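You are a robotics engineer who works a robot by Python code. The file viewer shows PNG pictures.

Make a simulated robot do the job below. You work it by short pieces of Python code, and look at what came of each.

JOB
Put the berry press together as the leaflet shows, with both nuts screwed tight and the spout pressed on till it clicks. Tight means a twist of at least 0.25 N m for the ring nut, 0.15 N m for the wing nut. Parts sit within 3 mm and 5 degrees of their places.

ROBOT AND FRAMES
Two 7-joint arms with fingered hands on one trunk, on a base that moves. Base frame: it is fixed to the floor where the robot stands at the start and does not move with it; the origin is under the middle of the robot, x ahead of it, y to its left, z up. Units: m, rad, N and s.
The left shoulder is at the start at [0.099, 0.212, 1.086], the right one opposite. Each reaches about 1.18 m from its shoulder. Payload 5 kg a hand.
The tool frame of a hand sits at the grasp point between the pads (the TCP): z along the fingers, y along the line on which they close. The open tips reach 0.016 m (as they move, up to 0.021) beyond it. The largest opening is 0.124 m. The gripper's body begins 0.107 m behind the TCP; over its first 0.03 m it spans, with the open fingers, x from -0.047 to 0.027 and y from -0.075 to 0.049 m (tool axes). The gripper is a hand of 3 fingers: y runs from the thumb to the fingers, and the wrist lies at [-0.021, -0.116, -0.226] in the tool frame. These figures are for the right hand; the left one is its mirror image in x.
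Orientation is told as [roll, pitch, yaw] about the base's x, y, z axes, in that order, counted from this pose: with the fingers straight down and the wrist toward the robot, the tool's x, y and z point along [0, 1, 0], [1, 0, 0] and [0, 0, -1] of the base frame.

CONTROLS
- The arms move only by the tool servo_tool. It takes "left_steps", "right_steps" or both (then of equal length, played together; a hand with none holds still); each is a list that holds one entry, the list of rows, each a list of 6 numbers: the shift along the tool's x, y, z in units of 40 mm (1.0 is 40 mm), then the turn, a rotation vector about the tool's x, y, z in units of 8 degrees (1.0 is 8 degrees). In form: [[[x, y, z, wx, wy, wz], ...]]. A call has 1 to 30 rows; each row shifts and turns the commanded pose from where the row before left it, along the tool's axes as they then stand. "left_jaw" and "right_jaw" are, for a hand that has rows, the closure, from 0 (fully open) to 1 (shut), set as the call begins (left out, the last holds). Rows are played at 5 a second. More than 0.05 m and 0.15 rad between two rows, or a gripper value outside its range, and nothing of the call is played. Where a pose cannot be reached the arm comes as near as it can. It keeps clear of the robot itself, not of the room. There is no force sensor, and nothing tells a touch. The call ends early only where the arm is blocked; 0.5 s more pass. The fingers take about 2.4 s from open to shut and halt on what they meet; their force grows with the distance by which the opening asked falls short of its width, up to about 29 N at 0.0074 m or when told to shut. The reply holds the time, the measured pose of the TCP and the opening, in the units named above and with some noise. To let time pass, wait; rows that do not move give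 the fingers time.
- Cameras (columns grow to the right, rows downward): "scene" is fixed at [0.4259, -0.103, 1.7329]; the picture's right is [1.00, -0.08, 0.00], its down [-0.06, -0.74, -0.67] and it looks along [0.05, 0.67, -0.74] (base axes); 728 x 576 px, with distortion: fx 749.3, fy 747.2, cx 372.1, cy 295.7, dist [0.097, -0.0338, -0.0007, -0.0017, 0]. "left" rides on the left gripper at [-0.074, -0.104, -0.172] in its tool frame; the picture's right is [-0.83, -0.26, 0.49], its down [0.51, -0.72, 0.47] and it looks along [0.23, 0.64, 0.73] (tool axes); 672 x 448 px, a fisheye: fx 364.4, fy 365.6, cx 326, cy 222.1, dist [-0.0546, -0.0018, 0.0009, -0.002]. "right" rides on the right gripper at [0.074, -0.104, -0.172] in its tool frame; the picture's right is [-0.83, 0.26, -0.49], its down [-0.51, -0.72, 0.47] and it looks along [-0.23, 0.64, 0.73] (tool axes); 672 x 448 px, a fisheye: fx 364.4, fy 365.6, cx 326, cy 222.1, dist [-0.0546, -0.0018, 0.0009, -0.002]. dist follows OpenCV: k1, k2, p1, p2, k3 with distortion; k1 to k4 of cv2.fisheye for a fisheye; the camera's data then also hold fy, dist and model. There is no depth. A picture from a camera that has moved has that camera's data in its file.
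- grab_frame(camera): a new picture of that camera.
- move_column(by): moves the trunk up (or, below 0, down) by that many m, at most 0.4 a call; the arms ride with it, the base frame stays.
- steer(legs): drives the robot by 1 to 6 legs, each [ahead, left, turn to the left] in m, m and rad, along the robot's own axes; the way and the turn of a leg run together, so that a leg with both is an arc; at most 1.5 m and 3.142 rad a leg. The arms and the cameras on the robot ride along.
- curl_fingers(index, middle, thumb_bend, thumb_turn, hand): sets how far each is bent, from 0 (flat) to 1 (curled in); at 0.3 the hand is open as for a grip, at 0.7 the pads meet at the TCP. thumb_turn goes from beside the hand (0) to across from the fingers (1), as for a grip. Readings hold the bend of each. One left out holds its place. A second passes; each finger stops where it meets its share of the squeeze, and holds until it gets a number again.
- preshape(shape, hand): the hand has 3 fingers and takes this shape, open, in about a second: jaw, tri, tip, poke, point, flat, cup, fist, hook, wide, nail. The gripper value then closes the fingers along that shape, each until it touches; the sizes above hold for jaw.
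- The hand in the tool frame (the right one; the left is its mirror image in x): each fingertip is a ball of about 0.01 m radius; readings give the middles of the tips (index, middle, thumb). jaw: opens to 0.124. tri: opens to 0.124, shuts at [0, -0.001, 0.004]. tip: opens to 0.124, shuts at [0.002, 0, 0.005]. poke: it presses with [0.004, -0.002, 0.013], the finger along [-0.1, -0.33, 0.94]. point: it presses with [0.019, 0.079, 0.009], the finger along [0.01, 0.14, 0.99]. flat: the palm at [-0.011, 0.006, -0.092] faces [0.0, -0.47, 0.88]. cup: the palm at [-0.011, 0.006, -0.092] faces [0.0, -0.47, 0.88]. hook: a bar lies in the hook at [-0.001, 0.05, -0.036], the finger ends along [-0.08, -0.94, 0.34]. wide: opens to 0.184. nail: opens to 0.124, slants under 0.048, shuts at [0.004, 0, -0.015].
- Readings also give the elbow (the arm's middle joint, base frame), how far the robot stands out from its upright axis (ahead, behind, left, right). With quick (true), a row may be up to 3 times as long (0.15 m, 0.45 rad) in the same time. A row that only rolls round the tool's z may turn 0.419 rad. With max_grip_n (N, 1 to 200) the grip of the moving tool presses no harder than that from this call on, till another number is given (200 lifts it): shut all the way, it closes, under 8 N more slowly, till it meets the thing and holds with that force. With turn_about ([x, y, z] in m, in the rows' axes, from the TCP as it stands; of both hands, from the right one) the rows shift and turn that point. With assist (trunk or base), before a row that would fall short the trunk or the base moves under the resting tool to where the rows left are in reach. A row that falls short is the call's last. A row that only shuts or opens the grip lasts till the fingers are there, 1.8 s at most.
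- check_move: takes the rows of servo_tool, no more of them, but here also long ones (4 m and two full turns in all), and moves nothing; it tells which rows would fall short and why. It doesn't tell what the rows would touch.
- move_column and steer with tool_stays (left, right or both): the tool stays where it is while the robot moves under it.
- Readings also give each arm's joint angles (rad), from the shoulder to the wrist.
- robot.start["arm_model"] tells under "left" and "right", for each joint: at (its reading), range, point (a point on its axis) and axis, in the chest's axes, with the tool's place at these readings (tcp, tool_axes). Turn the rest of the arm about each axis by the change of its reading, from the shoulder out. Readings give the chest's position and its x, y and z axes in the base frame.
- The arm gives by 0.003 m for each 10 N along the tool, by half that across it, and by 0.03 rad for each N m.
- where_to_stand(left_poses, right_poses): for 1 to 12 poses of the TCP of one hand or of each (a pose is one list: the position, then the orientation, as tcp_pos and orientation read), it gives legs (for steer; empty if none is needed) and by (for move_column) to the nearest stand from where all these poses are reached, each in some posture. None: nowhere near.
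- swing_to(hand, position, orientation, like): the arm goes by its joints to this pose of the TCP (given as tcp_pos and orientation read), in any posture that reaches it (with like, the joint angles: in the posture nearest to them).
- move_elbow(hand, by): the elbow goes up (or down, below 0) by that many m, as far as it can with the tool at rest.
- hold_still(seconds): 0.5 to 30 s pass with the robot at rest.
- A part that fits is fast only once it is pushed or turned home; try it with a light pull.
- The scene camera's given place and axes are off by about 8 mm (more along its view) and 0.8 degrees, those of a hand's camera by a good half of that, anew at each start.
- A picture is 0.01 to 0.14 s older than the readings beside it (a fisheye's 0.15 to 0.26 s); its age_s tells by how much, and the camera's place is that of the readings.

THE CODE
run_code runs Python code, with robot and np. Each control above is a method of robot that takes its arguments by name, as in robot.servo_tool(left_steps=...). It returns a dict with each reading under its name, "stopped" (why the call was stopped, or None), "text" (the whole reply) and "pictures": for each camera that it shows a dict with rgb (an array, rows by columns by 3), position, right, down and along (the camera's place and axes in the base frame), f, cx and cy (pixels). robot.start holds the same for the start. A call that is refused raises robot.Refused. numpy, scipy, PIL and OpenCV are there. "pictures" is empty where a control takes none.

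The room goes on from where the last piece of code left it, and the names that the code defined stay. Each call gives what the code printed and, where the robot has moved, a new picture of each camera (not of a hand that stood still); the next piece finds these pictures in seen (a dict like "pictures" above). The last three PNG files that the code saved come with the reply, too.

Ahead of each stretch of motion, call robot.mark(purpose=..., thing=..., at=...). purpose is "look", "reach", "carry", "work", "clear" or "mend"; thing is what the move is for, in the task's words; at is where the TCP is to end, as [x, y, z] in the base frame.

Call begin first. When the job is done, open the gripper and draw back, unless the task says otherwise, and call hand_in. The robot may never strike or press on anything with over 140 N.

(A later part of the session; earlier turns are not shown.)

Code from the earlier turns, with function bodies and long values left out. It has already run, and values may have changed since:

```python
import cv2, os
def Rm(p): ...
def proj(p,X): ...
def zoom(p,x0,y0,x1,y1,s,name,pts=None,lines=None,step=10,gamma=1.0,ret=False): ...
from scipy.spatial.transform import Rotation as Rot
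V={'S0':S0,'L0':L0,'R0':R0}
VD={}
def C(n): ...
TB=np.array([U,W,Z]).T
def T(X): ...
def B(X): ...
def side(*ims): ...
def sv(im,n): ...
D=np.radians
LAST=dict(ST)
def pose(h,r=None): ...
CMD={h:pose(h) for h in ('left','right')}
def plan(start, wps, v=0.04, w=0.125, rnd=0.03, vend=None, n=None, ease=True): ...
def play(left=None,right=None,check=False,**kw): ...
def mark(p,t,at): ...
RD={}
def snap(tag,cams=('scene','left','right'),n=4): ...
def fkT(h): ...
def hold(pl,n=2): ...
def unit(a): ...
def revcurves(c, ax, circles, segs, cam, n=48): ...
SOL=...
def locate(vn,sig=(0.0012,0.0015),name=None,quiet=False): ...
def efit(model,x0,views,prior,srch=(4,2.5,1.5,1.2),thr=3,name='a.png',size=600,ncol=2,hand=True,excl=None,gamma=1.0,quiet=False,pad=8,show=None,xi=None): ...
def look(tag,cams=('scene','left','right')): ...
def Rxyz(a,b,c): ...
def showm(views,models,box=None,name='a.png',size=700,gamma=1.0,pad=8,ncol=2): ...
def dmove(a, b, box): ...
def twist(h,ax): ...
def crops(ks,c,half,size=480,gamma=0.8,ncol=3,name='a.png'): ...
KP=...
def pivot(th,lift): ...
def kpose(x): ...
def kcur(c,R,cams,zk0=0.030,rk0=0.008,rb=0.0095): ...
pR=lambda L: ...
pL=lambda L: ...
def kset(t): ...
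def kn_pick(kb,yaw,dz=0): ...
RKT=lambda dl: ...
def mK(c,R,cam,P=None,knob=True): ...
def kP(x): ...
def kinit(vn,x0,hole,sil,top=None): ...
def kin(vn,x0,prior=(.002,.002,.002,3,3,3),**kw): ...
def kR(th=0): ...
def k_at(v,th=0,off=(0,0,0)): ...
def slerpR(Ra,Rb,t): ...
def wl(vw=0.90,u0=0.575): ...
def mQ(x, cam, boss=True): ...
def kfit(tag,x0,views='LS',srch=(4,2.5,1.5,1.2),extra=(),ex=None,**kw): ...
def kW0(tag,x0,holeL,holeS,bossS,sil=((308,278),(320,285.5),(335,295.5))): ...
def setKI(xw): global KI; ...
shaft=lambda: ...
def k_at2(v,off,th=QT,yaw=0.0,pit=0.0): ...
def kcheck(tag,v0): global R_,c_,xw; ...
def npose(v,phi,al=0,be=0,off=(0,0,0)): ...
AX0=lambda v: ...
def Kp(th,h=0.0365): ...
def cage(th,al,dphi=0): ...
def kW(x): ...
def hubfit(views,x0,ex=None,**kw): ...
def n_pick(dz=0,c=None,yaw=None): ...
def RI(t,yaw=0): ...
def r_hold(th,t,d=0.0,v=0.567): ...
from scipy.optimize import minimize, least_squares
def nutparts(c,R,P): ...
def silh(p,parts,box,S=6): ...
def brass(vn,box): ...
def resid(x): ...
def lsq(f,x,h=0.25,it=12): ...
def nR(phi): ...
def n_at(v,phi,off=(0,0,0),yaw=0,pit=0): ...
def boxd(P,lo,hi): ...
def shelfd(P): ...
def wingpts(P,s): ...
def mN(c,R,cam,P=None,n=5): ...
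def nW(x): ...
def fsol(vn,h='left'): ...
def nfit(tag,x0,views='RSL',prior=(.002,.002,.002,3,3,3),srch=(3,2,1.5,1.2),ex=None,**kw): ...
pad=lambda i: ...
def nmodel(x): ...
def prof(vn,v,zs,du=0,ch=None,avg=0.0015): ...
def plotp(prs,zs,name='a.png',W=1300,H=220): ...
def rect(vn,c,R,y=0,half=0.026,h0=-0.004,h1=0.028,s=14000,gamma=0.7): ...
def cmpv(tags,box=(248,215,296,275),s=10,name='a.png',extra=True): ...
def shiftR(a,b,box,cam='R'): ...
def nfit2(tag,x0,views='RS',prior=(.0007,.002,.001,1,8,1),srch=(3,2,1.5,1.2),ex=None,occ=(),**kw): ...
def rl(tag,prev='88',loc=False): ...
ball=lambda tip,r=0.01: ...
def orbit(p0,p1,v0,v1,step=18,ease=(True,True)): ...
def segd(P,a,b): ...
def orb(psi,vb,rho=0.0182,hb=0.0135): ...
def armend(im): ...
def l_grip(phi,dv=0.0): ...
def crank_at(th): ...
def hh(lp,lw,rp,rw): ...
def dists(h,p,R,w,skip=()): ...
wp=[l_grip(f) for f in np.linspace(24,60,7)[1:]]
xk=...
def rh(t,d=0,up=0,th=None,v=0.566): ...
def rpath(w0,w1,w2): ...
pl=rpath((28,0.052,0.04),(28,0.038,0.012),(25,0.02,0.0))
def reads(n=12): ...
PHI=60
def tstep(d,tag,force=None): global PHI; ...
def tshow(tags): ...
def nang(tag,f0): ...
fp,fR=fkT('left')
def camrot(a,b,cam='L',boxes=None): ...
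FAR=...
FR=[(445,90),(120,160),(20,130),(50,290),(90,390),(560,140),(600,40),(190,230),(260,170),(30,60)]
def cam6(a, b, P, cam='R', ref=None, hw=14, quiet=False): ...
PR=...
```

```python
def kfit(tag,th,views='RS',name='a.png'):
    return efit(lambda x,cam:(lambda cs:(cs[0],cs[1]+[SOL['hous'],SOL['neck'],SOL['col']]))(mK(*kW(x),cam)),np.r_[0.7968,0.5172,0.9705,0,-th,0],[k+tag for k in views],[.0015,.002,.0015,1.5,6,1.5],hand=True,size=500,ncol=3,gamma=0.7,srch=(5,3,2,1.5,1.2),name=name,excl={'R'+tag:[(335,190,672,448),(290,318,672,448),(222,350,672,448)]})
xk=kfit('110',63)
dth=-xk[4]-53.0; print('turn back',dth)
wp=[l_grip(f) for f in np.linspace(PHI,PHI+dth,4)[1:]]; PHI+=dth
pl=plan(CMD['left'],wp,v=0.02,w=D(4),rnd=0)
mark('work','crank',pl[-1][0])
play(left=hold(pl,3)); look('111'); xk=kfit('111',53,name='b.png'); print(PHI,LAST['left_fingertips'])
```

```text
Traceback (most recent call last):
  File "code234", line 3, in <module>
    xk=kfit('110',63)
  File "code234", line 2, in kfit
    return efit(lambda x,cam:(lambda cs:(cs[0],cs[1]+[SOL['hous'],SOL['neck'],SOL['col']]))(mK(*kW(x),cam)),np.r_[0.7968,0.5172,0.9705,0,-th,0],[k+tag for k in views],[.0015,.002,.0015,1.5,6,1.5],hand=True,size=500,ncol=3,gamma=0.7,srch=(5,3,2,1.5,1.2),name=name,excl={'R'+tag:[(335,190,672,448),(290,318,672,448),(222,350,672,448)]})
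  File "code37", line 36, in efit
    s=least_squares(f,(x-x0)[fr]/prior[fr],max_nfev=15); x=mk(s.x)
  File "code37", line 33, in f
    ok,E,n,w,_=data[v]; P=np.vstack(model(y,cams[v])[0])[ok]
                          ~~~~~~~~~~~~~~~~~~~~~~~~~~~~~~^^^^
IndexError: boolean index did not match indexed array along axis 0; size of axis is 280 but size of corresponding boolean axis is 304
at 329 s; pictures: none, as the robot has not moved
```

```python
def mK2(c,R,cam):
    cur,sol=mK(c,R,cam); cl=R.T@(cam-c)
    if cl[2]>KP['Hh']+0.02 or cl[2]<-0.02:
        n0=len(revcurves(c,R[:,2],[(0,KP['rh']),(KP['Hh'],KP['rh'])],[(0,KP['rh'],KP['Hh'],KP['rh']+1e-6)],cam)); cur=cur[:n0]+cur[n0+4:]
    return cur,sol
def kfit(tag,th,views='RS',name='a.png'):
    return efit(lambda x,cam:(lambda cs:(cs[0],cs[1]+[SOL['hous'],SOL['neck'],SOL['col']]))(mK2(*kW(x),cam)),np.r_[0.7968,0.5172,0.9705,0,-th,0],[k+tag for k in views],[.0015,.002,.0015,1.5,6,1.5],hand=True,size=500,ncol=3,gamma=0.7,srch=(5,3,2,1.5,1.2),name=name,excl={'R'+tag:[(335,190,672,448),(290,318,672,448),(222,350,672,448)]})
xk=kfit('110',63)
dth=-xk[4]-53.0; print('turn back',dth)
if 7<dth<18:
    wp=[l_grip(f) for f in np.linspace(PHI,PHI+dth,4)[1:]]; PHI+=dth
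    pl=plan(CMD['left'],wp,v=0.02,w=D(4),rnd=0)
    mark('work','crank',pl[-1][0])
    play(left=hold(pl,3)); look('111'); xk=kfit('111',53,name='b.png'); print(PHI,LAST['left_fingertips'])
```

```text
efit [  0.7978   0.5183   0.9709   2.7585 -67.3112   1.6597] 
  sd [0.0005 0.0001 0.0003 0.2844 0.5052 0.5593] n {'R110': 126, 'S110': 138} med 0.27
turn back 14.311173052891021
left t= 330.5 p [0.7929 0.5433 0.966 ] rpy [-90.07  35.18  -0.2 ] w 0.0026 q [ 1.05  1.   -0.69  1.45  2.23 -0.82  0.8 ] elb [0.25 0.84 1.05]
   err mm [-0.6 -1.3 -1.9] deg [-0.06 -0.13  0.34]
L111 pts 34 edges 205 shift(table) mm [-3.2 -2.  -1. ] rot mrad [ 7.5  0.5 -0.5] med 0.39
R111 pts 2 edges 219 shift(table) mm [-0.3  0.7 -1.6] rot mrad [ 1.4 -7.8 -0.4] med 0.39
efit [  0.7977   0.5183   0.9712   4.0722 -56.1666   3.2418] 
  sd [0.0005 0.0001 0.0003 0.3662 0.6559 0.502 ] n {'R111': 133, 'S111': 130} med 0.3
35.31117305289102 [[-0.0113, 0.0122, 0.0043], [0.0159, 0.0037, 0.004], [0.0005, -0.0117, 0.0029]]
at 331 s; pictures: scene, left, a.png, b.png
```

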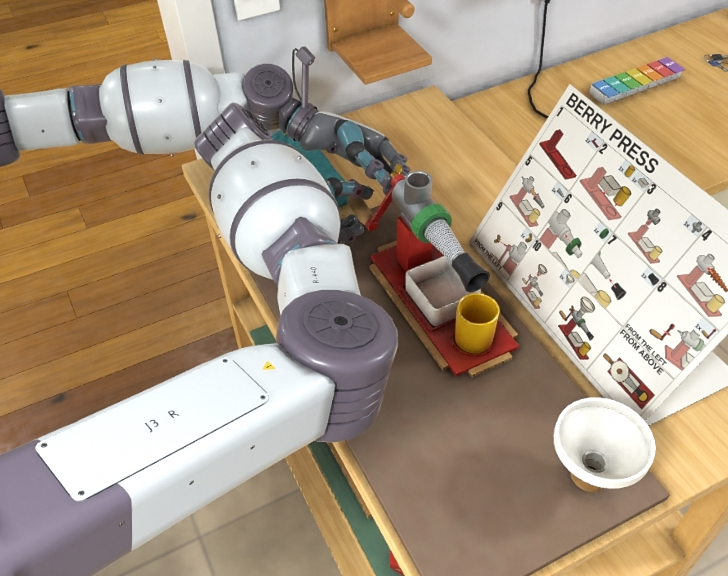

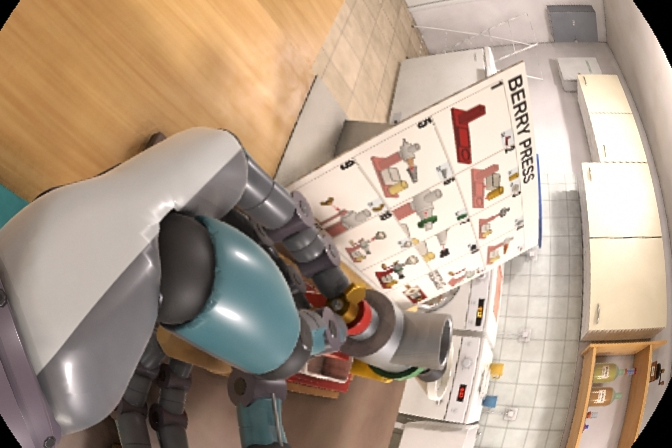

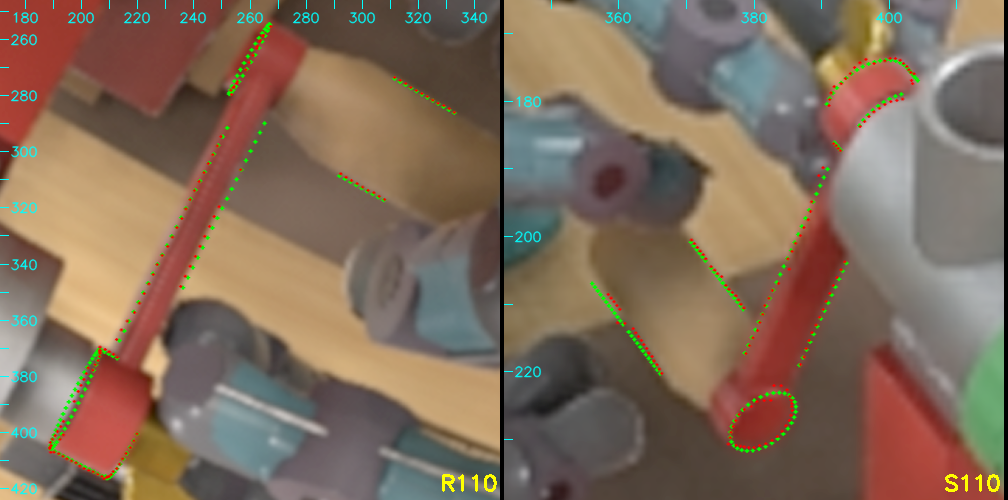

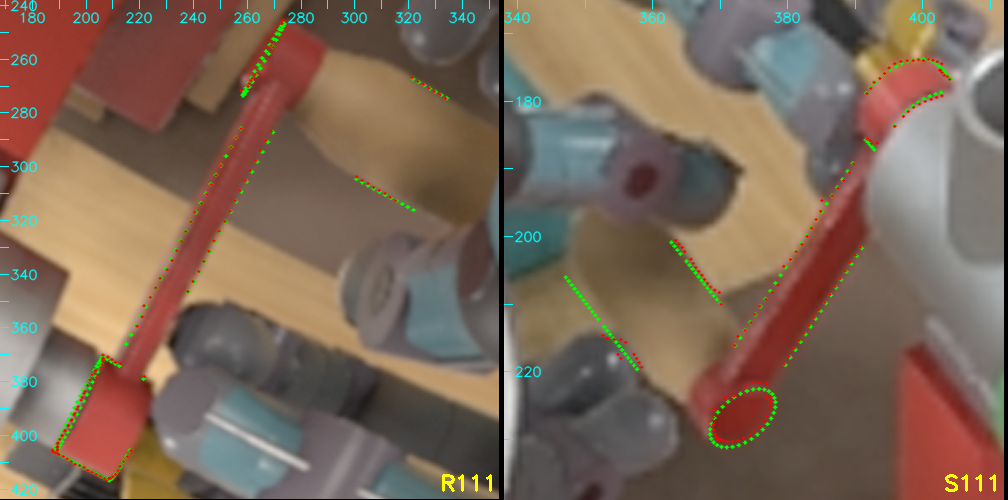

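```python
for t in ('100','103','105','108','109','110','111'):
    print(t,*[(nm,shiftR('92',t,b,'S')[:2]) for nm,b in (('inlet',(404,168,432,200)),('ring',(408,200,455,245)),('spout',(450,250,492,292)),('col',(395,225,430,265)),('base',(440,345,520,380)))])
sv(side(*[zoom(V[k],0,200,260,448,3,0,ret=True,gamma=0.7) for k in ('R105','R111')]),'a.png')
sv(side(*[zoom(V[k],380,160,500,300,6,0,ret=True,gamma=0.8) for k in ('S92','S111')]),'b.png')
```

```text
100 ('inlet', array([ 0.47, -0.15])) ('ring', array([-0.7,  0.2])) ('spout', array([-2.73,  1.14])) ('col', array([-0.58,  0.14])) ('base', array([ 0.03, -0.01]))
103 ('inlet', array([ 0.45, -0.17])) ('ring', array([-0.72,  0.18])) ('spout', array([-2.69,  1.1 ])) ('col', array([-0.58,  0.16])) ('base', array([ 0.02, -0.01]))
105 ('inlet', array([ 0.67, -0.21])) ('ring', array([-0.73,  0.2 ])) ('spout', array([-3.13,  1.4 ])) ('col', array([-0.64,  0.22])) ('base', array([0.01, 0.02]))
108 ('inlet', array([ 1.22, -0.12])) ('ring', array([-0.56,  0.58])) ('spout', array([-2.12,  1.67])) ('col', array([-0.44,  0.12])) ('base', array([0.02, 0.02]))
109 ('inlet', array([ 1.31, -0.01])) ('ring', array([-0.29,  0.66])) ('spout', array([-1.59,  1.8 ])) ('col', array([-0.24,  0.08])) ('base', array([0.02, 0.02]))
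110 ('inlet', array([1.34, 0.27])) ('ring', array([0.34, 0.83])) ('spout', array([-0.51,  2.09])) ('col', array([ 0.28, -0.02])) ('base', array([0.02, 0.02]))
111 ('inlet', array([ 1.68, -0.09])) ('ring', array([0.24, 0.68])) ('spout', array([-0.8 ,  1.75])) ('col', array([ 0.25, -0.02])) ('base', array([0.01, 0.02]))
at 331 s; pictures: a.png, b.png
```

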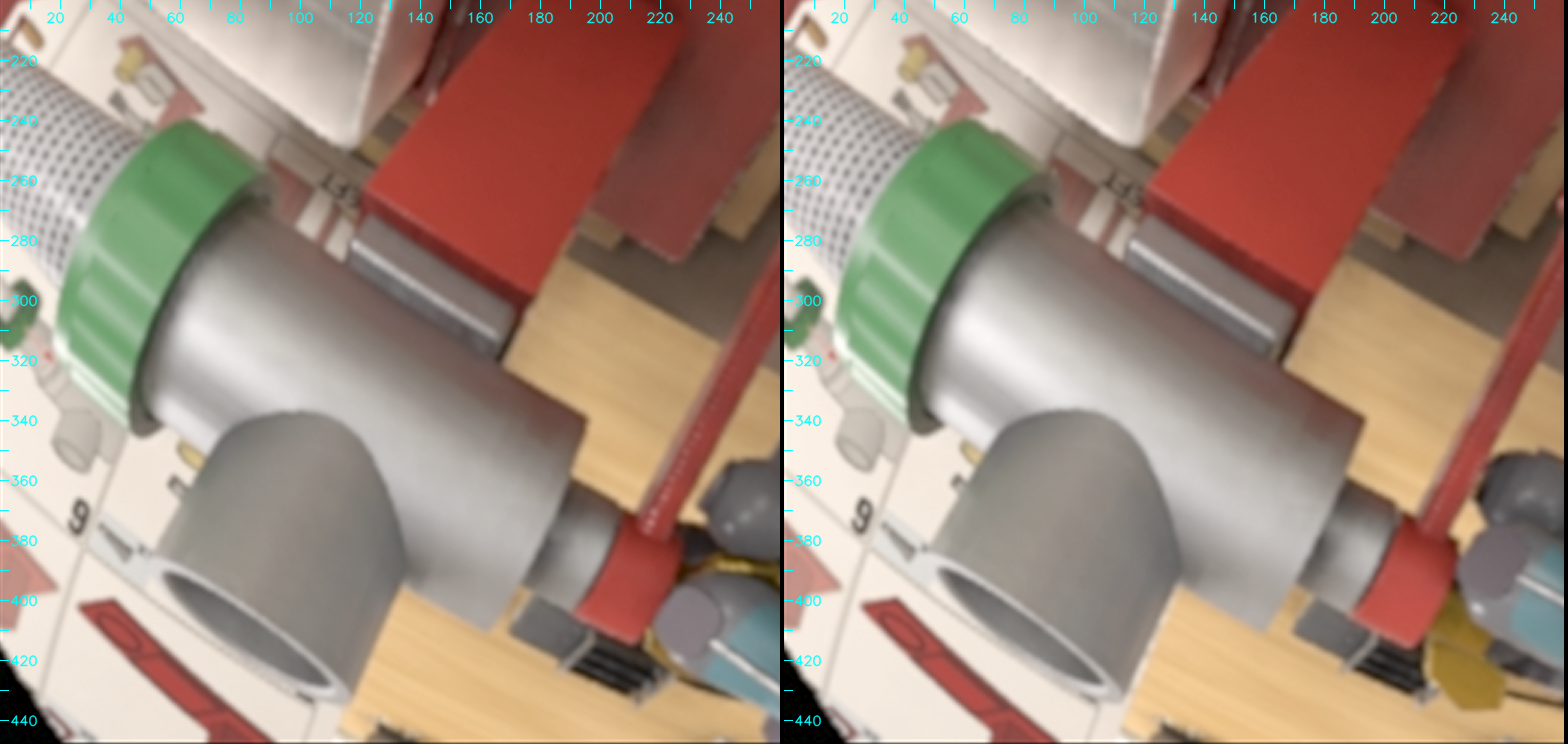

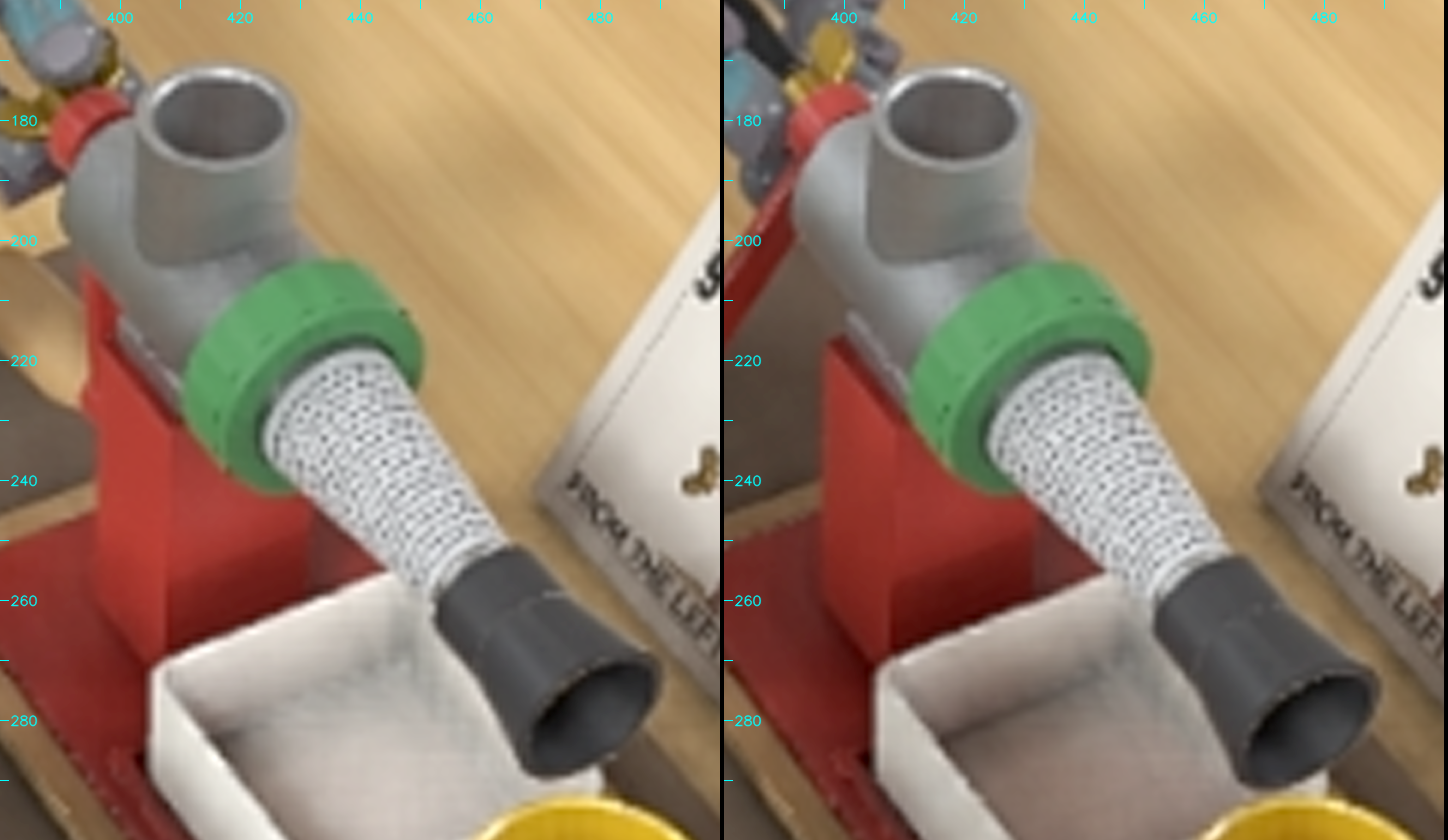

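```python
mark('work','crank',CMD['right'][0])
play(right=[CMD['right']],right_jaw=1.0,max_grip_n=14); print(LAST['right_fingertips'])
def tstep(d,tag,force=None,nh=3):
    global PHI
    wp=[l_grip(f) for f in np.linspace(PHI,PHI-d,5)[1:]]
    pl=plan(CMD['left'],wp,v=0.02,w=D(4),rnd=0); PHI-=d
    mark('work','wing nut',pl[-1][0])
    kw={'max_grip_n':force} if force else {}
    play(left=hold(pl,nh),**kw)
    fp,fR=fkT('left'); rp,rR=pose('right')
    print('phi',PHI,'twist',twist('left',[0,1,0]).round(2),'fk twist',np.degrees(Rot.from_matrix(fR@CMD['left'][1].T).as_rotvec()).round(2),'tips',LAST['left_fingertips'],'R err',((rp-CMD['right'][0])*1000).round(1),LAST['right_fingertips'])
    snap(tag)
print('twist before',twist('left',[0,1,0]).round(2)); snap('112')
tstep(25,'113'); tshow(['112','113'])
def rtorque(t,base):
    z=cam6(t,base,PR,ref='R110'); Rr=CMD['right'][1]; dt=Rr.T@z[:3]; F=Rr@(dt/[0.15,0.15,0.3]); M=z[3:]/1000/0.03
    arm=CMD['right'][0]-AX0(0.564); print('    force on hand',F.round(1),'moment',M.round(2),'torque about -v',-(np.cross(arm,F)+M)[1].round(3))
for t in ('110','112','113'): rtorque(t,'111')
for a,b in (('109','113'),): print(a,b,'wing in L',shiftR(a,b,(341,274,361,298),'L'),'stud',shiftR(a,b,(327,294,343,309),'L'),'knob end R',shiftR(a,b,(258,242,296,280)),'hub R',shiftR(a,b,(190,365,222,415)))
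```

```text
right t= 332.3 p [0.7448 0.5649 0.9053] rpy [ -0.4   70.99 179.38] w 0.0214 q [ 1.74 -0.17 -1.64  1.33  0.72 -1.47 -1.56] elb [0.51 0.15 1.14]
   err mm [0.3 0.9 1.3] deg [ 0.13  0.01 -0.24]
[[0.0084, 0.019, 0.0065], [-0.015, 0.0197, 0.0038], [0.0001, -0.025, 0.0043]]
twist before 0.04
left t= 334.7 p [0.794  0.5437 0.9623] rpy [-89.78  10.94  -0.43] w 0.0026 q [ 0.89  0.86 -0.44  1.4   2.34 -0.79  0.26] elb [0.24 0.81 0.99]
   err mm [-1.2 -0.9 -4.9] deg [0.22 0.63 0.03]
phi 10.311173052891021 twist 0.63 fk twist [0.27 0.58 0.06] tips [[-0.006, 0.0142, 0.0038], [0.0151, 0.0008, 0.0019], [-0.002, -0.0096, 0.0033]] R err [2.4 1.  0.5] [[0.0085, 0.0187, 0.0051], [-0.0161, 0.0187, 0.0034], [0.0001, -0.0215, 0.0021]]
R 110 vs 111 35 patches: mm [ 0.24 -0.17 -0.23] +- [0.02 0.02 0.03] deg [ 0.004  0.01  -0.012] +- [0.007 0.008 0.005]
    force on hand [ 0.7 -1.1 -1.2] moment [ 0.    0.01 -0.01] torque about -v 0.1
R 112 vs 111 35 patches: mm [-0.07 -0.1   0.1 ] +- [0.02 0.02 0.03] deg [-0.033 -0.009 -0.003] +- [0.009 0.01  0.006]
    force on hand [-0.2 -0.7  0.6] moment [-0.02 -0.01 -0.  ] torque about -v -0.035
R 113 vs 111 34 patches: mm [ 1.23 -0.36 -0.29] +- [0.03 0.03 0.05] deg [ 0.041 -0.111 -0.03 ] +- [0.011 0.013 0.008]
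    force on hand [ 4.2 -2.4 -0.6] moment [ 0.02 -0.06 -0.02] torque about -v 0.379
109 113 wing in L [ -7.41 -14.28   0.6 ] stud [-7.39  6.55  0.68] knob end R [-1.1   1.16  1.01] hub R [-0.17  0.54  1.  ]
at 335 s; pictures: scene, right, left, b.png
```

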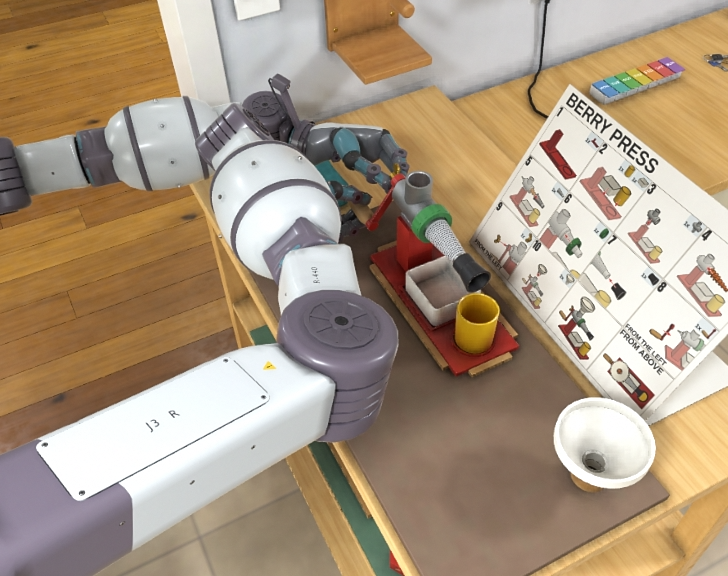

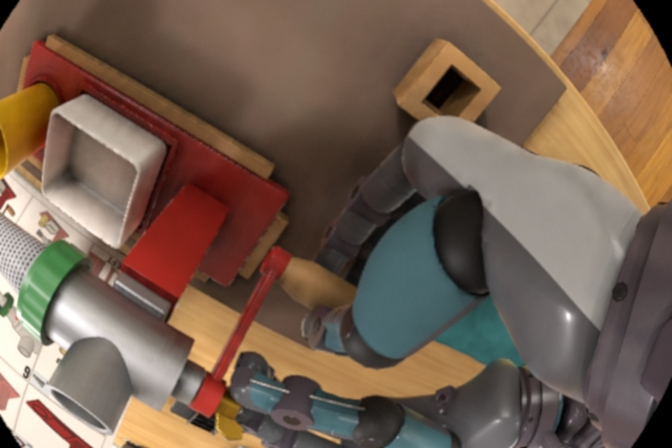

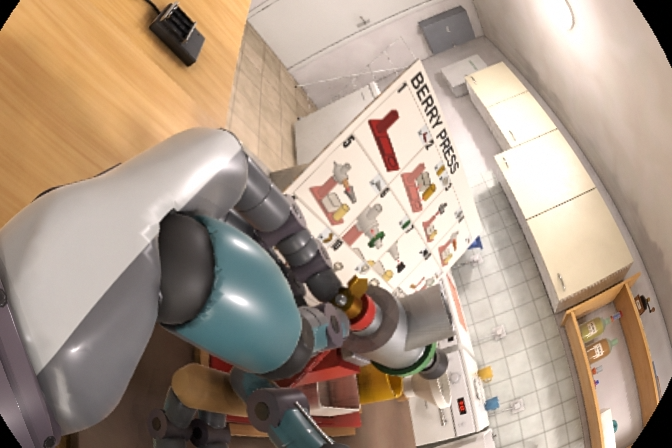

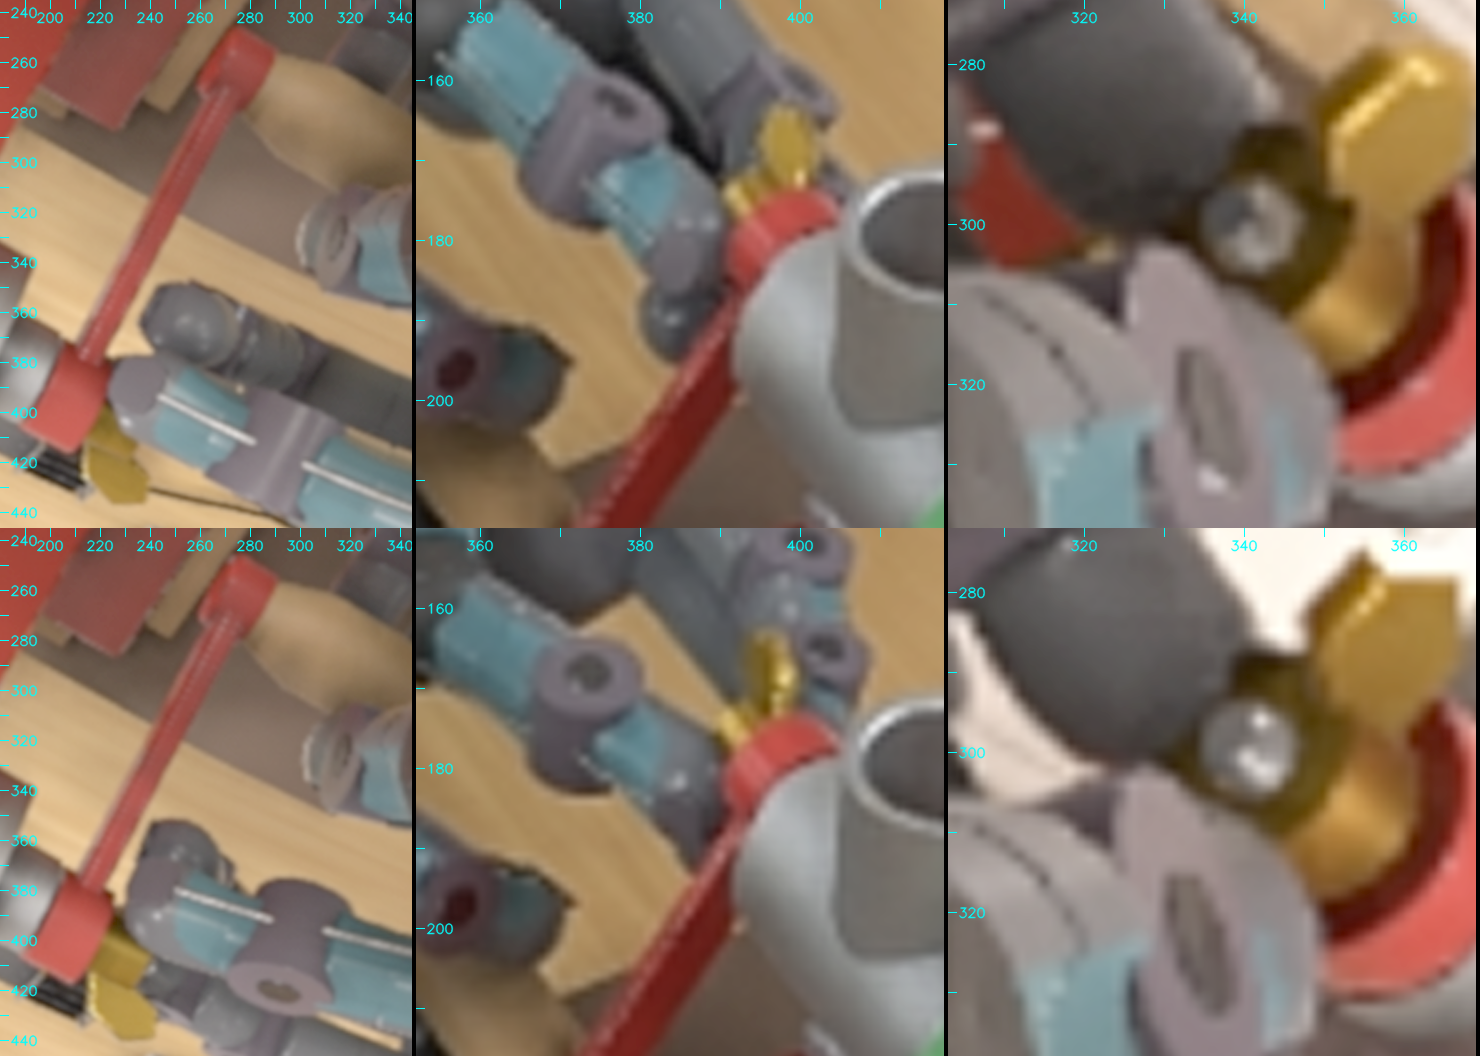

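```python
tg=l_grip(22,0.04)
print(hh(CMD['left'],0.034,CMD['right'],0.025),hh(tg,0.034,CMD['right'],0.025))
mark('clear','wing nut',tg[0])
play(left=[CMD['left']],left_jaw=0.73)
print('twist after opening',twist('left',[0,1,0]).round(2),LAST['left_fingertips'])
pl=plan(CMD['left'],[l_grip(PHI,0.016),tg],v=0.012,rnd=0.008)
play(left=hold(pl,2))
look('114'); rtorque('113','114')
sv(side(*[zoom(V[k],0,200,300,448,3,0,ret=True,gamma=0.7) for k in ('R105','R114')]),'a.png')
for t in ('113','114'):
    print(t,*[(nm,shiftR('92',t,b,'S')[:2]) for nm,b in (('inlet',(404,168,432,200)),('ring',(408,200,455,245)),('spout',(450,250,492,292)),('col',(395,225,430,265)),('base',(440,345,520,380)))])
```

```text
thumb-thumb 5 thumb-thumb 26
left t= 336.4 p [0.7945 0.5438 0.966 ] rpy [-89.95  10.49  -0.37] w 0.0344 q [ 0.89  0.86 -0.44  1.4   2.35 -0.79  0.26] elb [0.24 0.81 0.98]
   err mm [-0.7 -0.8 -1.2] deg [0.05 0.17 0.12]
twist after opening 0.17 [[-0.0081, 0.0284, 0.0051], [0.0157, 0.0269, 0.0043], [-0.0007, -0.0272, 0.0045]]
left t= 338.1 p [0.7946 0.5832 0.9656] rpy [-90.01  22.06  -0.43] w 0.0337 q [ 0.96  0.95 -0.53  1.37  2.34 -0.85  0.47] elb [0.24 0.84 1.02]
   err mm [-0.1 -1.4 -1.8] deg [-0.01  0.06  0.08]
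L114 pts 28 edges 194 shift(table) mm [-1.8 -1.4 -1.3] rot mrad [ 4.1 -0.7 -0.4] med 0.36
R114 pts 2 edges 214 shift(table) mm [ 1.2  0.3 -0.7] rot mrad [ 3.5 -2.3 -1.2] med 0.42
R 113 vs 114 34 patches: mm [1.12 0.07 0.13] +- [0.04 0.03 0.06] deg [ 0.012 -0.108 -0.012] +- [0.012 0.016 0.009]
    force on hand [4.3 0.5 2. ] moment [ 0.01 -0.06 -0.01] torque about -v 0.249
113 ('inlet', array([ 2.36, -0.08])) ('ring', array([1.01, 0.73])) ('spout', array([0.07, 2.  ])) ('col', array([ 0.56, -0.11])) ('base', array([0.02, 0.01]))
114 ('inlet', array([1.25, 0.33])) ('ring', array([0.27, 0.85])) ('spout', array([-0.65,  2.08])) ('col', array([0.18, 0.03])) ('base', array([0.02, 0.02]))
at 338 s; pictures: scene, left, a.png
```

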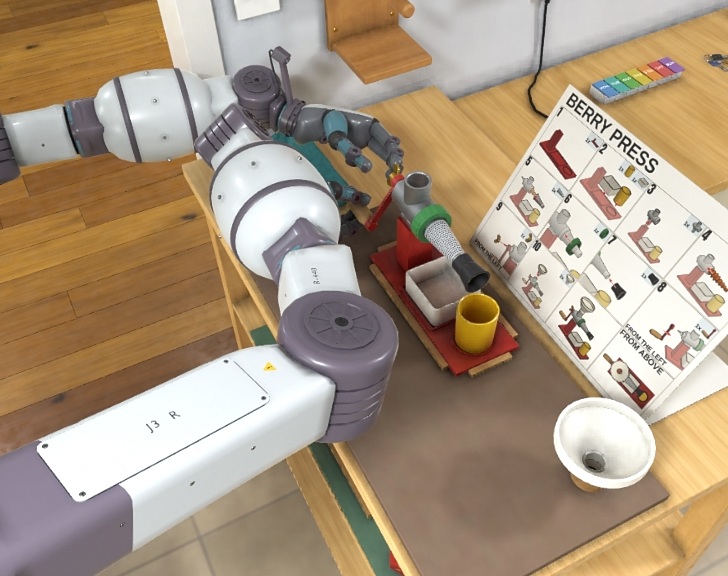

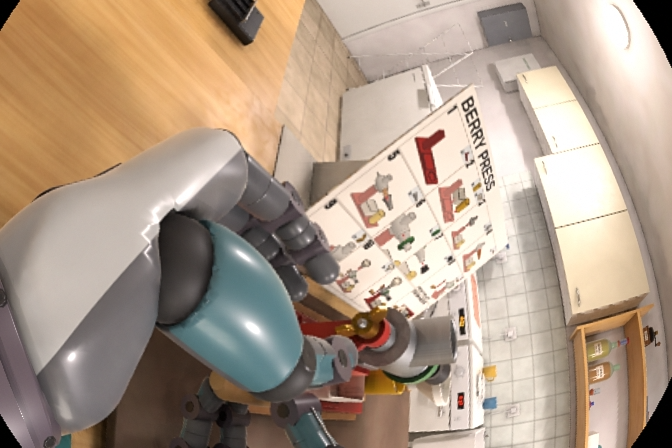

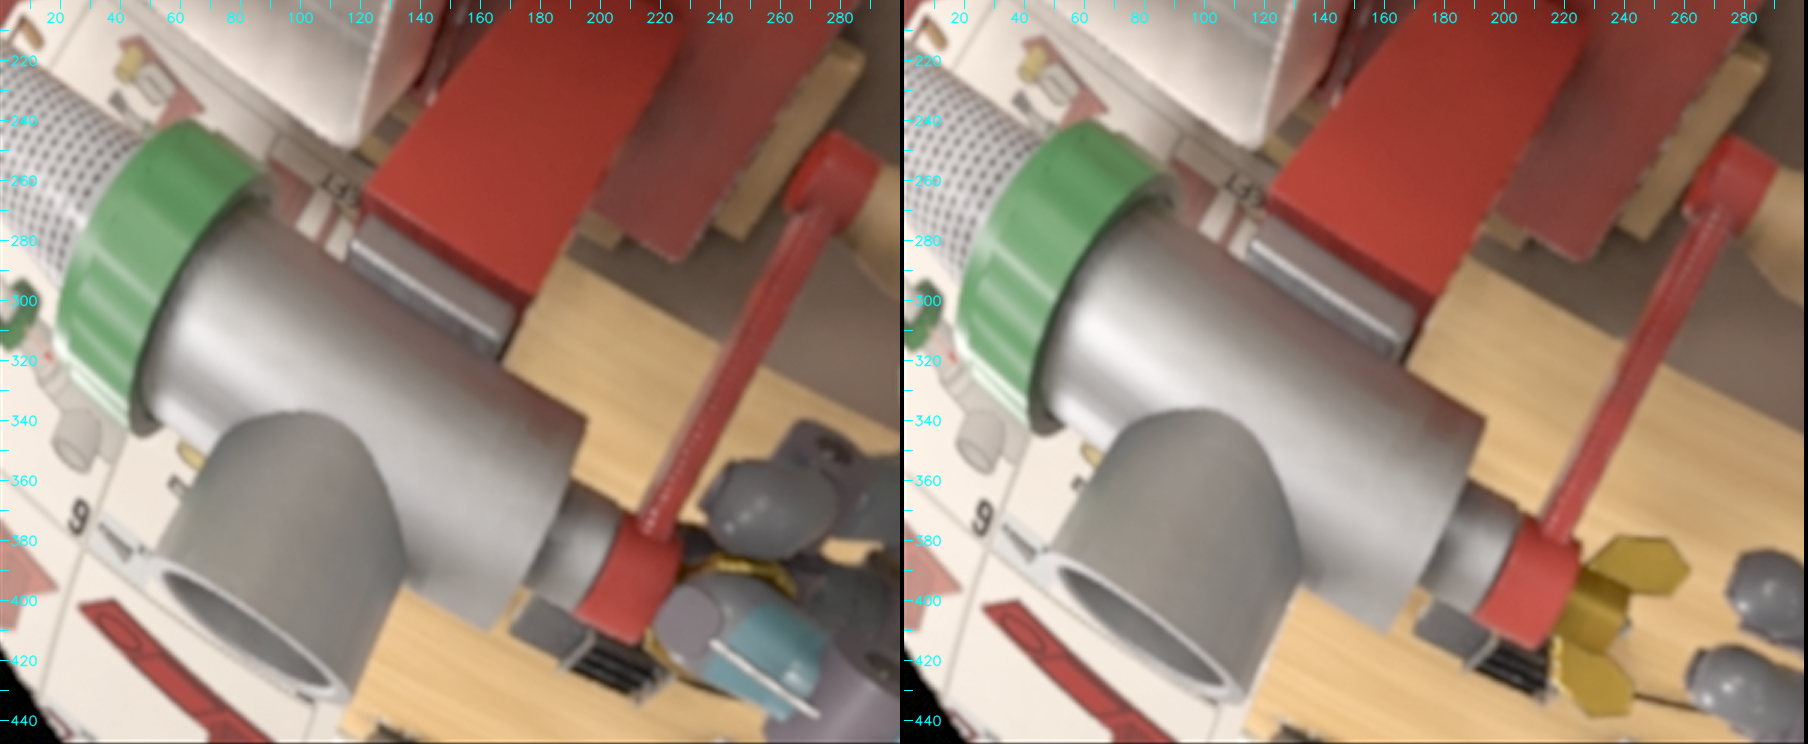

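```python
HP=np.array([0.8126,0.035,0.89]); cand=[]
for k in V:
    try:
        p=C(k); c=T(p['position']); d=np.linalg.norm(c-HP); uv=proj(p,B(HP))[0]; H_,W_=p['rgb'].shape[:2]
        if 40<uv[0]<W_-40 and 40<uv[1]<H_-40 and k[0] in 'LR' and (B(HP)-p['position'])@p['along']>0: cand.append((d,k,(c-HP).round(2)))
    except Exception as e: pass
cand.sort(key=lambda t:t[0]); sel=[]
for c in cand:
    if all(np.linalg.norm(c[2]-s[2])>0.06 for s in sel): sel.append(c)
for c in sel[:15]: print(round(c[0],3),c[1],c[2])
crops([c[1] for c in sel[:11]]+['S114'],HP,0.09,size=480,ncol=4,gamma=0.9)
```

```text
0.308 L66 [-0.24 -0.15  0.13]
0.334 L64 [-0.24 -0.14  0.19]
0.349 L67 [-0.29 -0.04  0.2 ]
0.361 L68 [-0.3  -0.19  0.06]
0.365 R67 [-0.09 -0.15  0.32]
0.368 L70a [-0.33  0.05  0.16]
0.402 R10 [-0.12  0.33  0.2 ]
0.403 R19 [-0.12  0.28  0.26]
0.424 R54 [-0.36  0.17  0.14]
0.46 R9 [-0.25  0.34  0.18]
0.463 R7 [-0.12  0.42  0.16]
0.492 R18 [-0.32  0.35  0.14]
0.519 R13 [-0.32  0.34  0.23]
0.541 R0 [-0.32 -0.13  0.42]
0.551 L1 [-0.26  0.33  0.36]
L66 origin [161. -31.] scale 2
L64 origin [191.   7.] scale 2
L67 origin [213.  25.] scale 2
L68 origin [209.  37.] scale 2
R67 origin [104. 137.] scale 2
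L70a origin [50. 83.] scale 2
R10 origin [405. 270.] scale 2
R19 origin [338. 270.] scale 2
R54 origin [463. 150.] scale 3
R9 origin [467. 208.] scale 3
R7 origin [508. 315.] scale 3
S114 origin [519. 373.] scale 3
at 338 s; pictures: a.png
```

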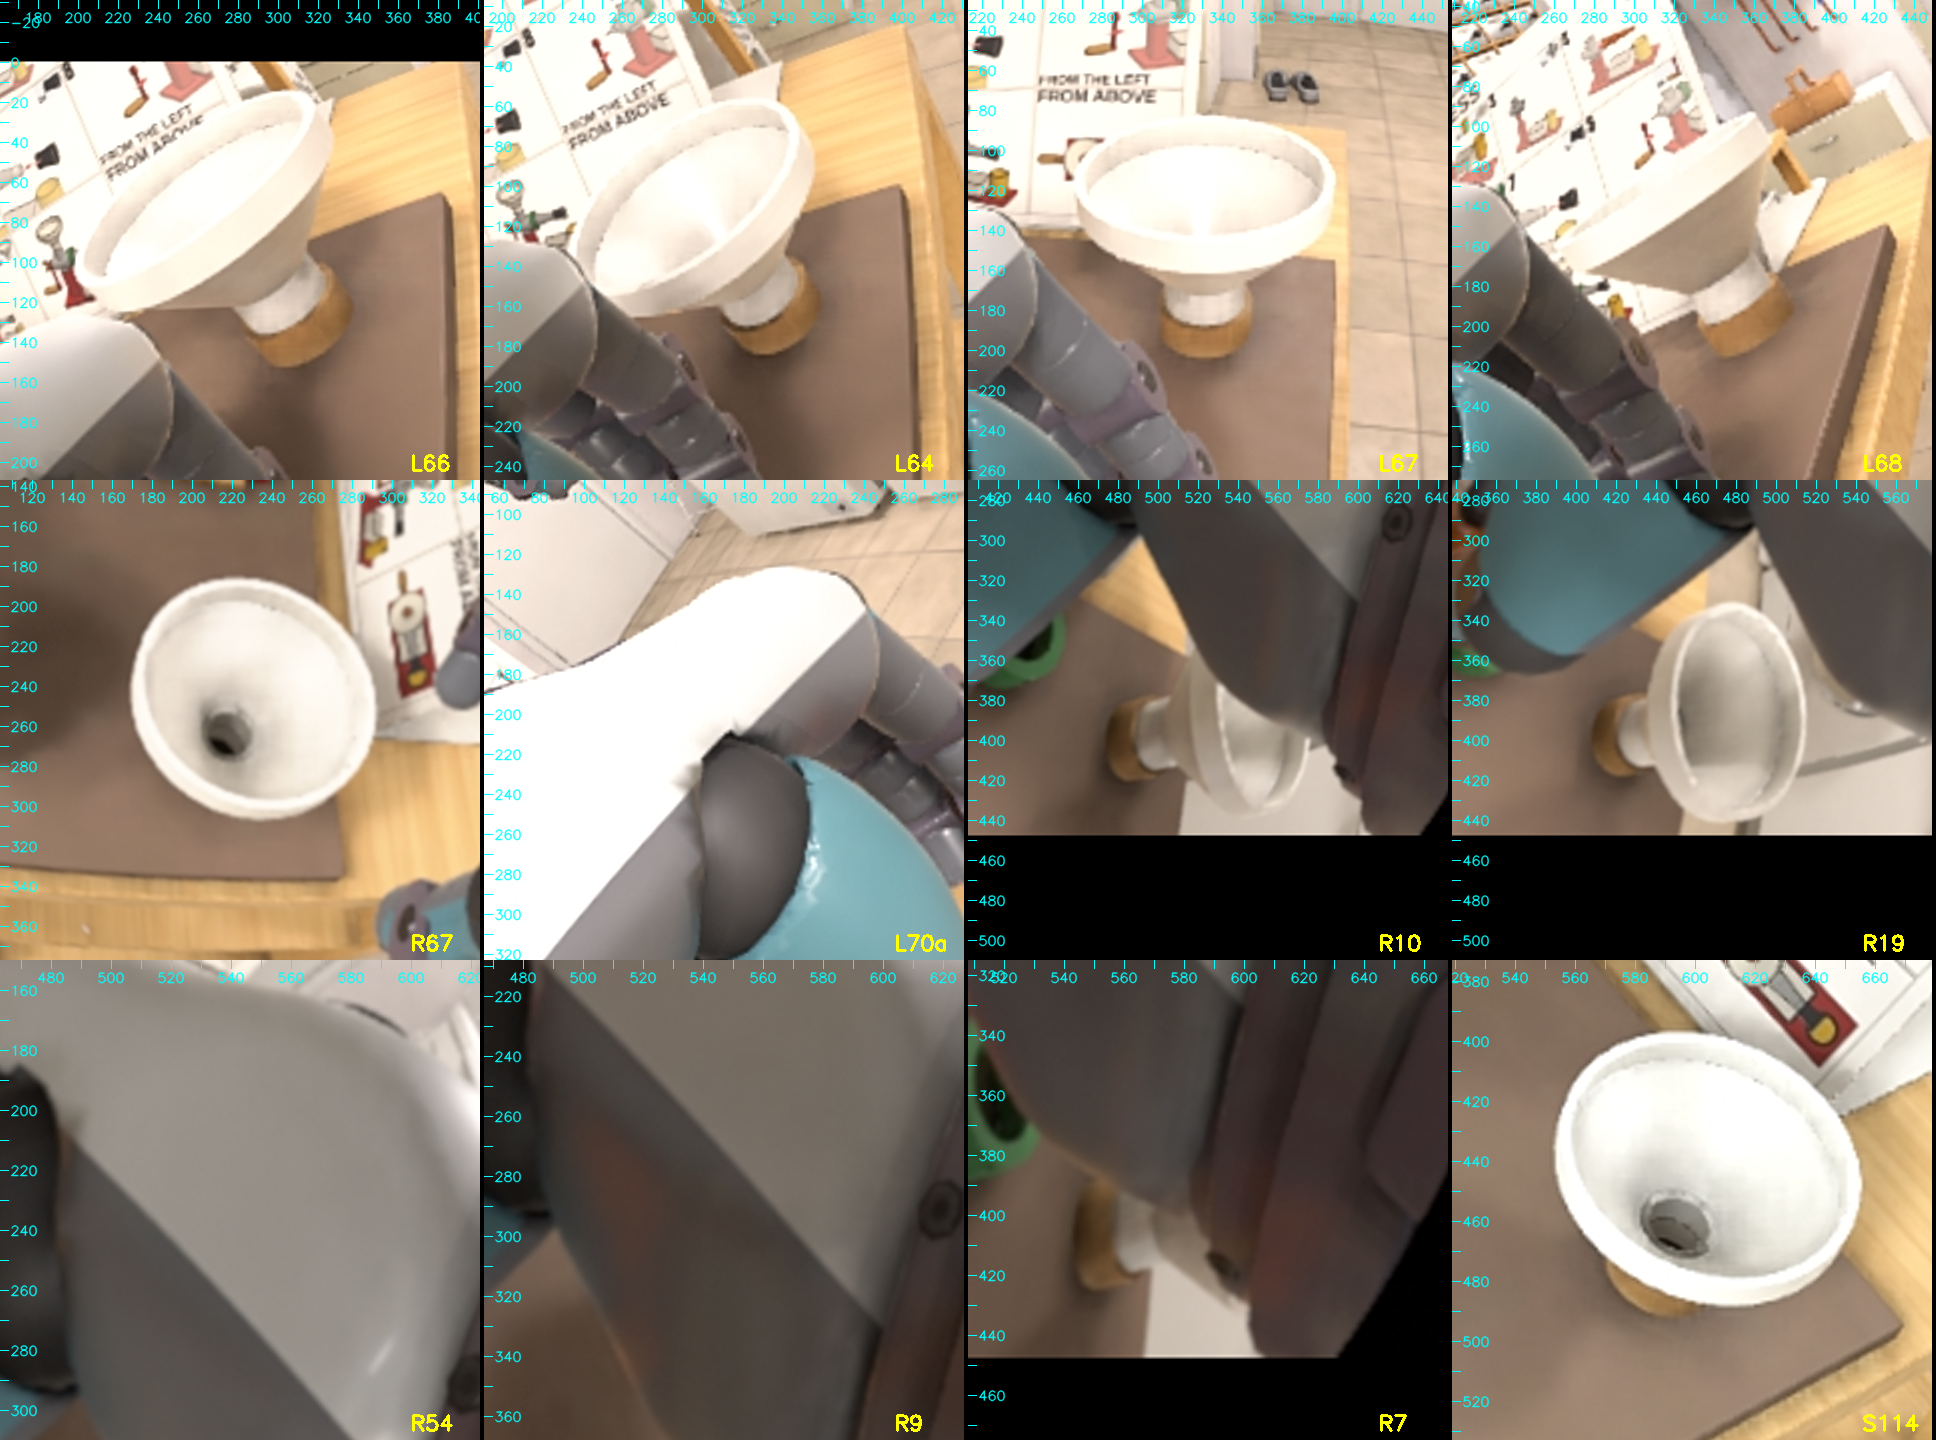

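```python
# x: u,v,ztop,tiltx,tilty, r rim, band h, wall, r collar, depth of cone end, depth of collar end, r holder, holder bottom z, r cone top
def mH(x,cam,holder=True):
    ax=Rxyz(x[3],x[4],0)@np.array([0,0,1.]); c=np.array(x[:3]); R,b,w,rc,d1,d2,rh_,zb,rt=x[5:14]
    cur=revcurves(c,ax,[(0,R),(-b,R),(0,R-w),(-d2,rc)],[(-b,R,0,R+1e-6),(-d1,rc,-b,rt),(-d2,rc,-d1,rc+1e-6)],cam,n=48)
    sol=[(c,ax,[(-d2,rc),(-d1,rc),(-b,rt),(-b+1e-4,R),(0,R)])]
    if holder:
        h=c-ax*d2; z=np.array([0,0,1.]); cur+=revcurves(h,z,[(0,rh_),(zb-h[2],rh_)],[(zb-h[2],rh_,0,rh_+1e-6)],cam,n=32); sol.append((h,z,[(zb-h[2],rh_),(0,rh_)]))
    return cur,sol
xh0=np.array([0.8126,0.035,0.923,0,0,0.065,0.012,0.004,0.02,0.052,0.069,0.024,0.835,0.065])
HV=['L66','L64','L67','L68','R67','R19','S114']
for k in HV[:-1]:
    if k not in VD: locate(k)
showm(HV,[lambda cam:mH(xh0,cam)],size=480,ncol=4,gamma=1.3)
```

```text
L66 pts 19 edges 157 shift(table) mm [-3.5  1.6 -0.2] rot mrad [5.9 0.  2.4] med 0.22
L67 pts 20 edges 161 shift(table) mm [ 0.4 -3.6 -0.2] rot mrad [ 0.2 -3.6 -5.3] med 0.32
at 338 s; pictures: a.png
```

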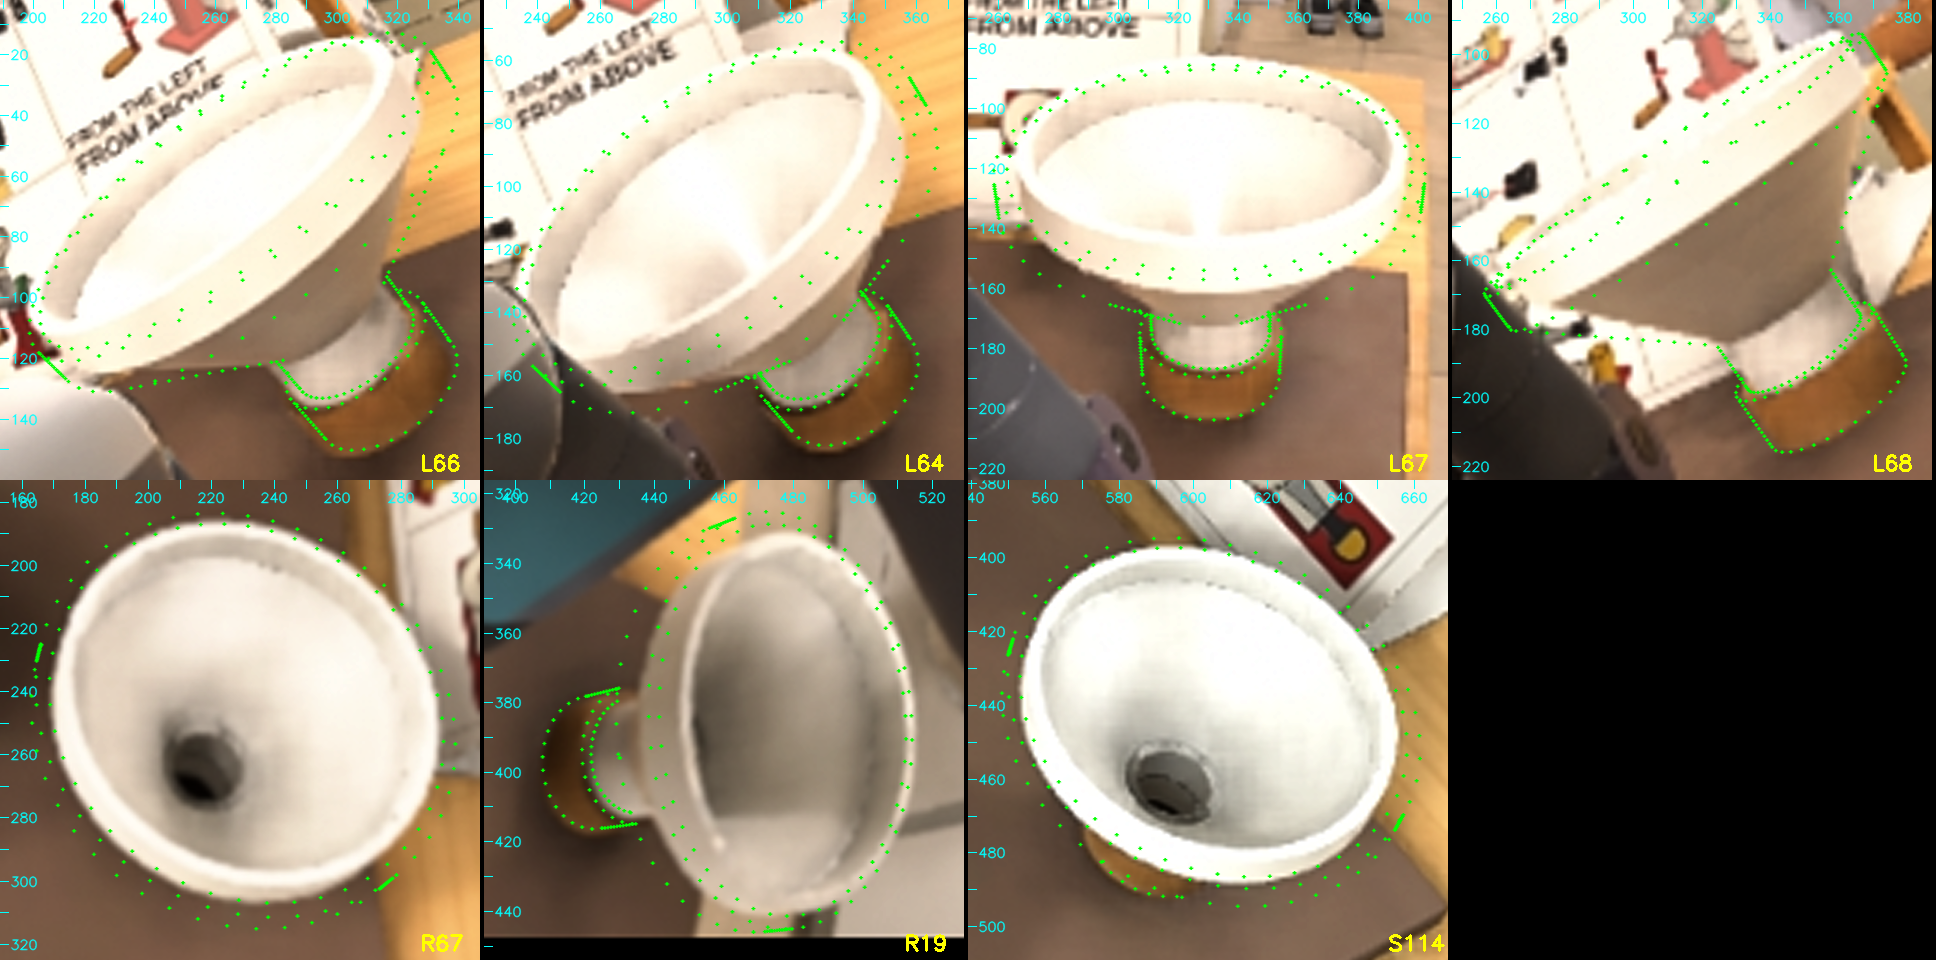

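```python
xh0=np.array([0.8130,0.0352,0.927,0,0,0.059,0.013,0.004,0.0205,0.056,0.073,0.0235,0.835,0.059])
xh=efit(mH,xh0,HV,[.003,.003,.003,1,1,.003,.003,.001,.002,.004,.003,.002,.001,.002],srch=(4,3,2,1.5,1.2),size=480,ncol=4,gamma=1.3,thr=2)
```

```text
efit [ 0.811   0.0354  0.9285 -0.1272 -0.8091  0.058   0.0148  0.0002  0.0219  0.0566  0.0743  0.0222  0.8339  0.0578] 
  sd [0.0001 0.0001 0.0001 0.0919 0.1201 0.0001 0.0002 0.0001 0.0001 0.0006 0.0002 0.0002 0.0003 0.0004] n {'L66': 165, 'L64': 182, 'L67': 113, 'L68': 157, 'R67': 125, 'R19': 221, 'S114': 128} med 0.25
at 338 s; pictures: a.png
```

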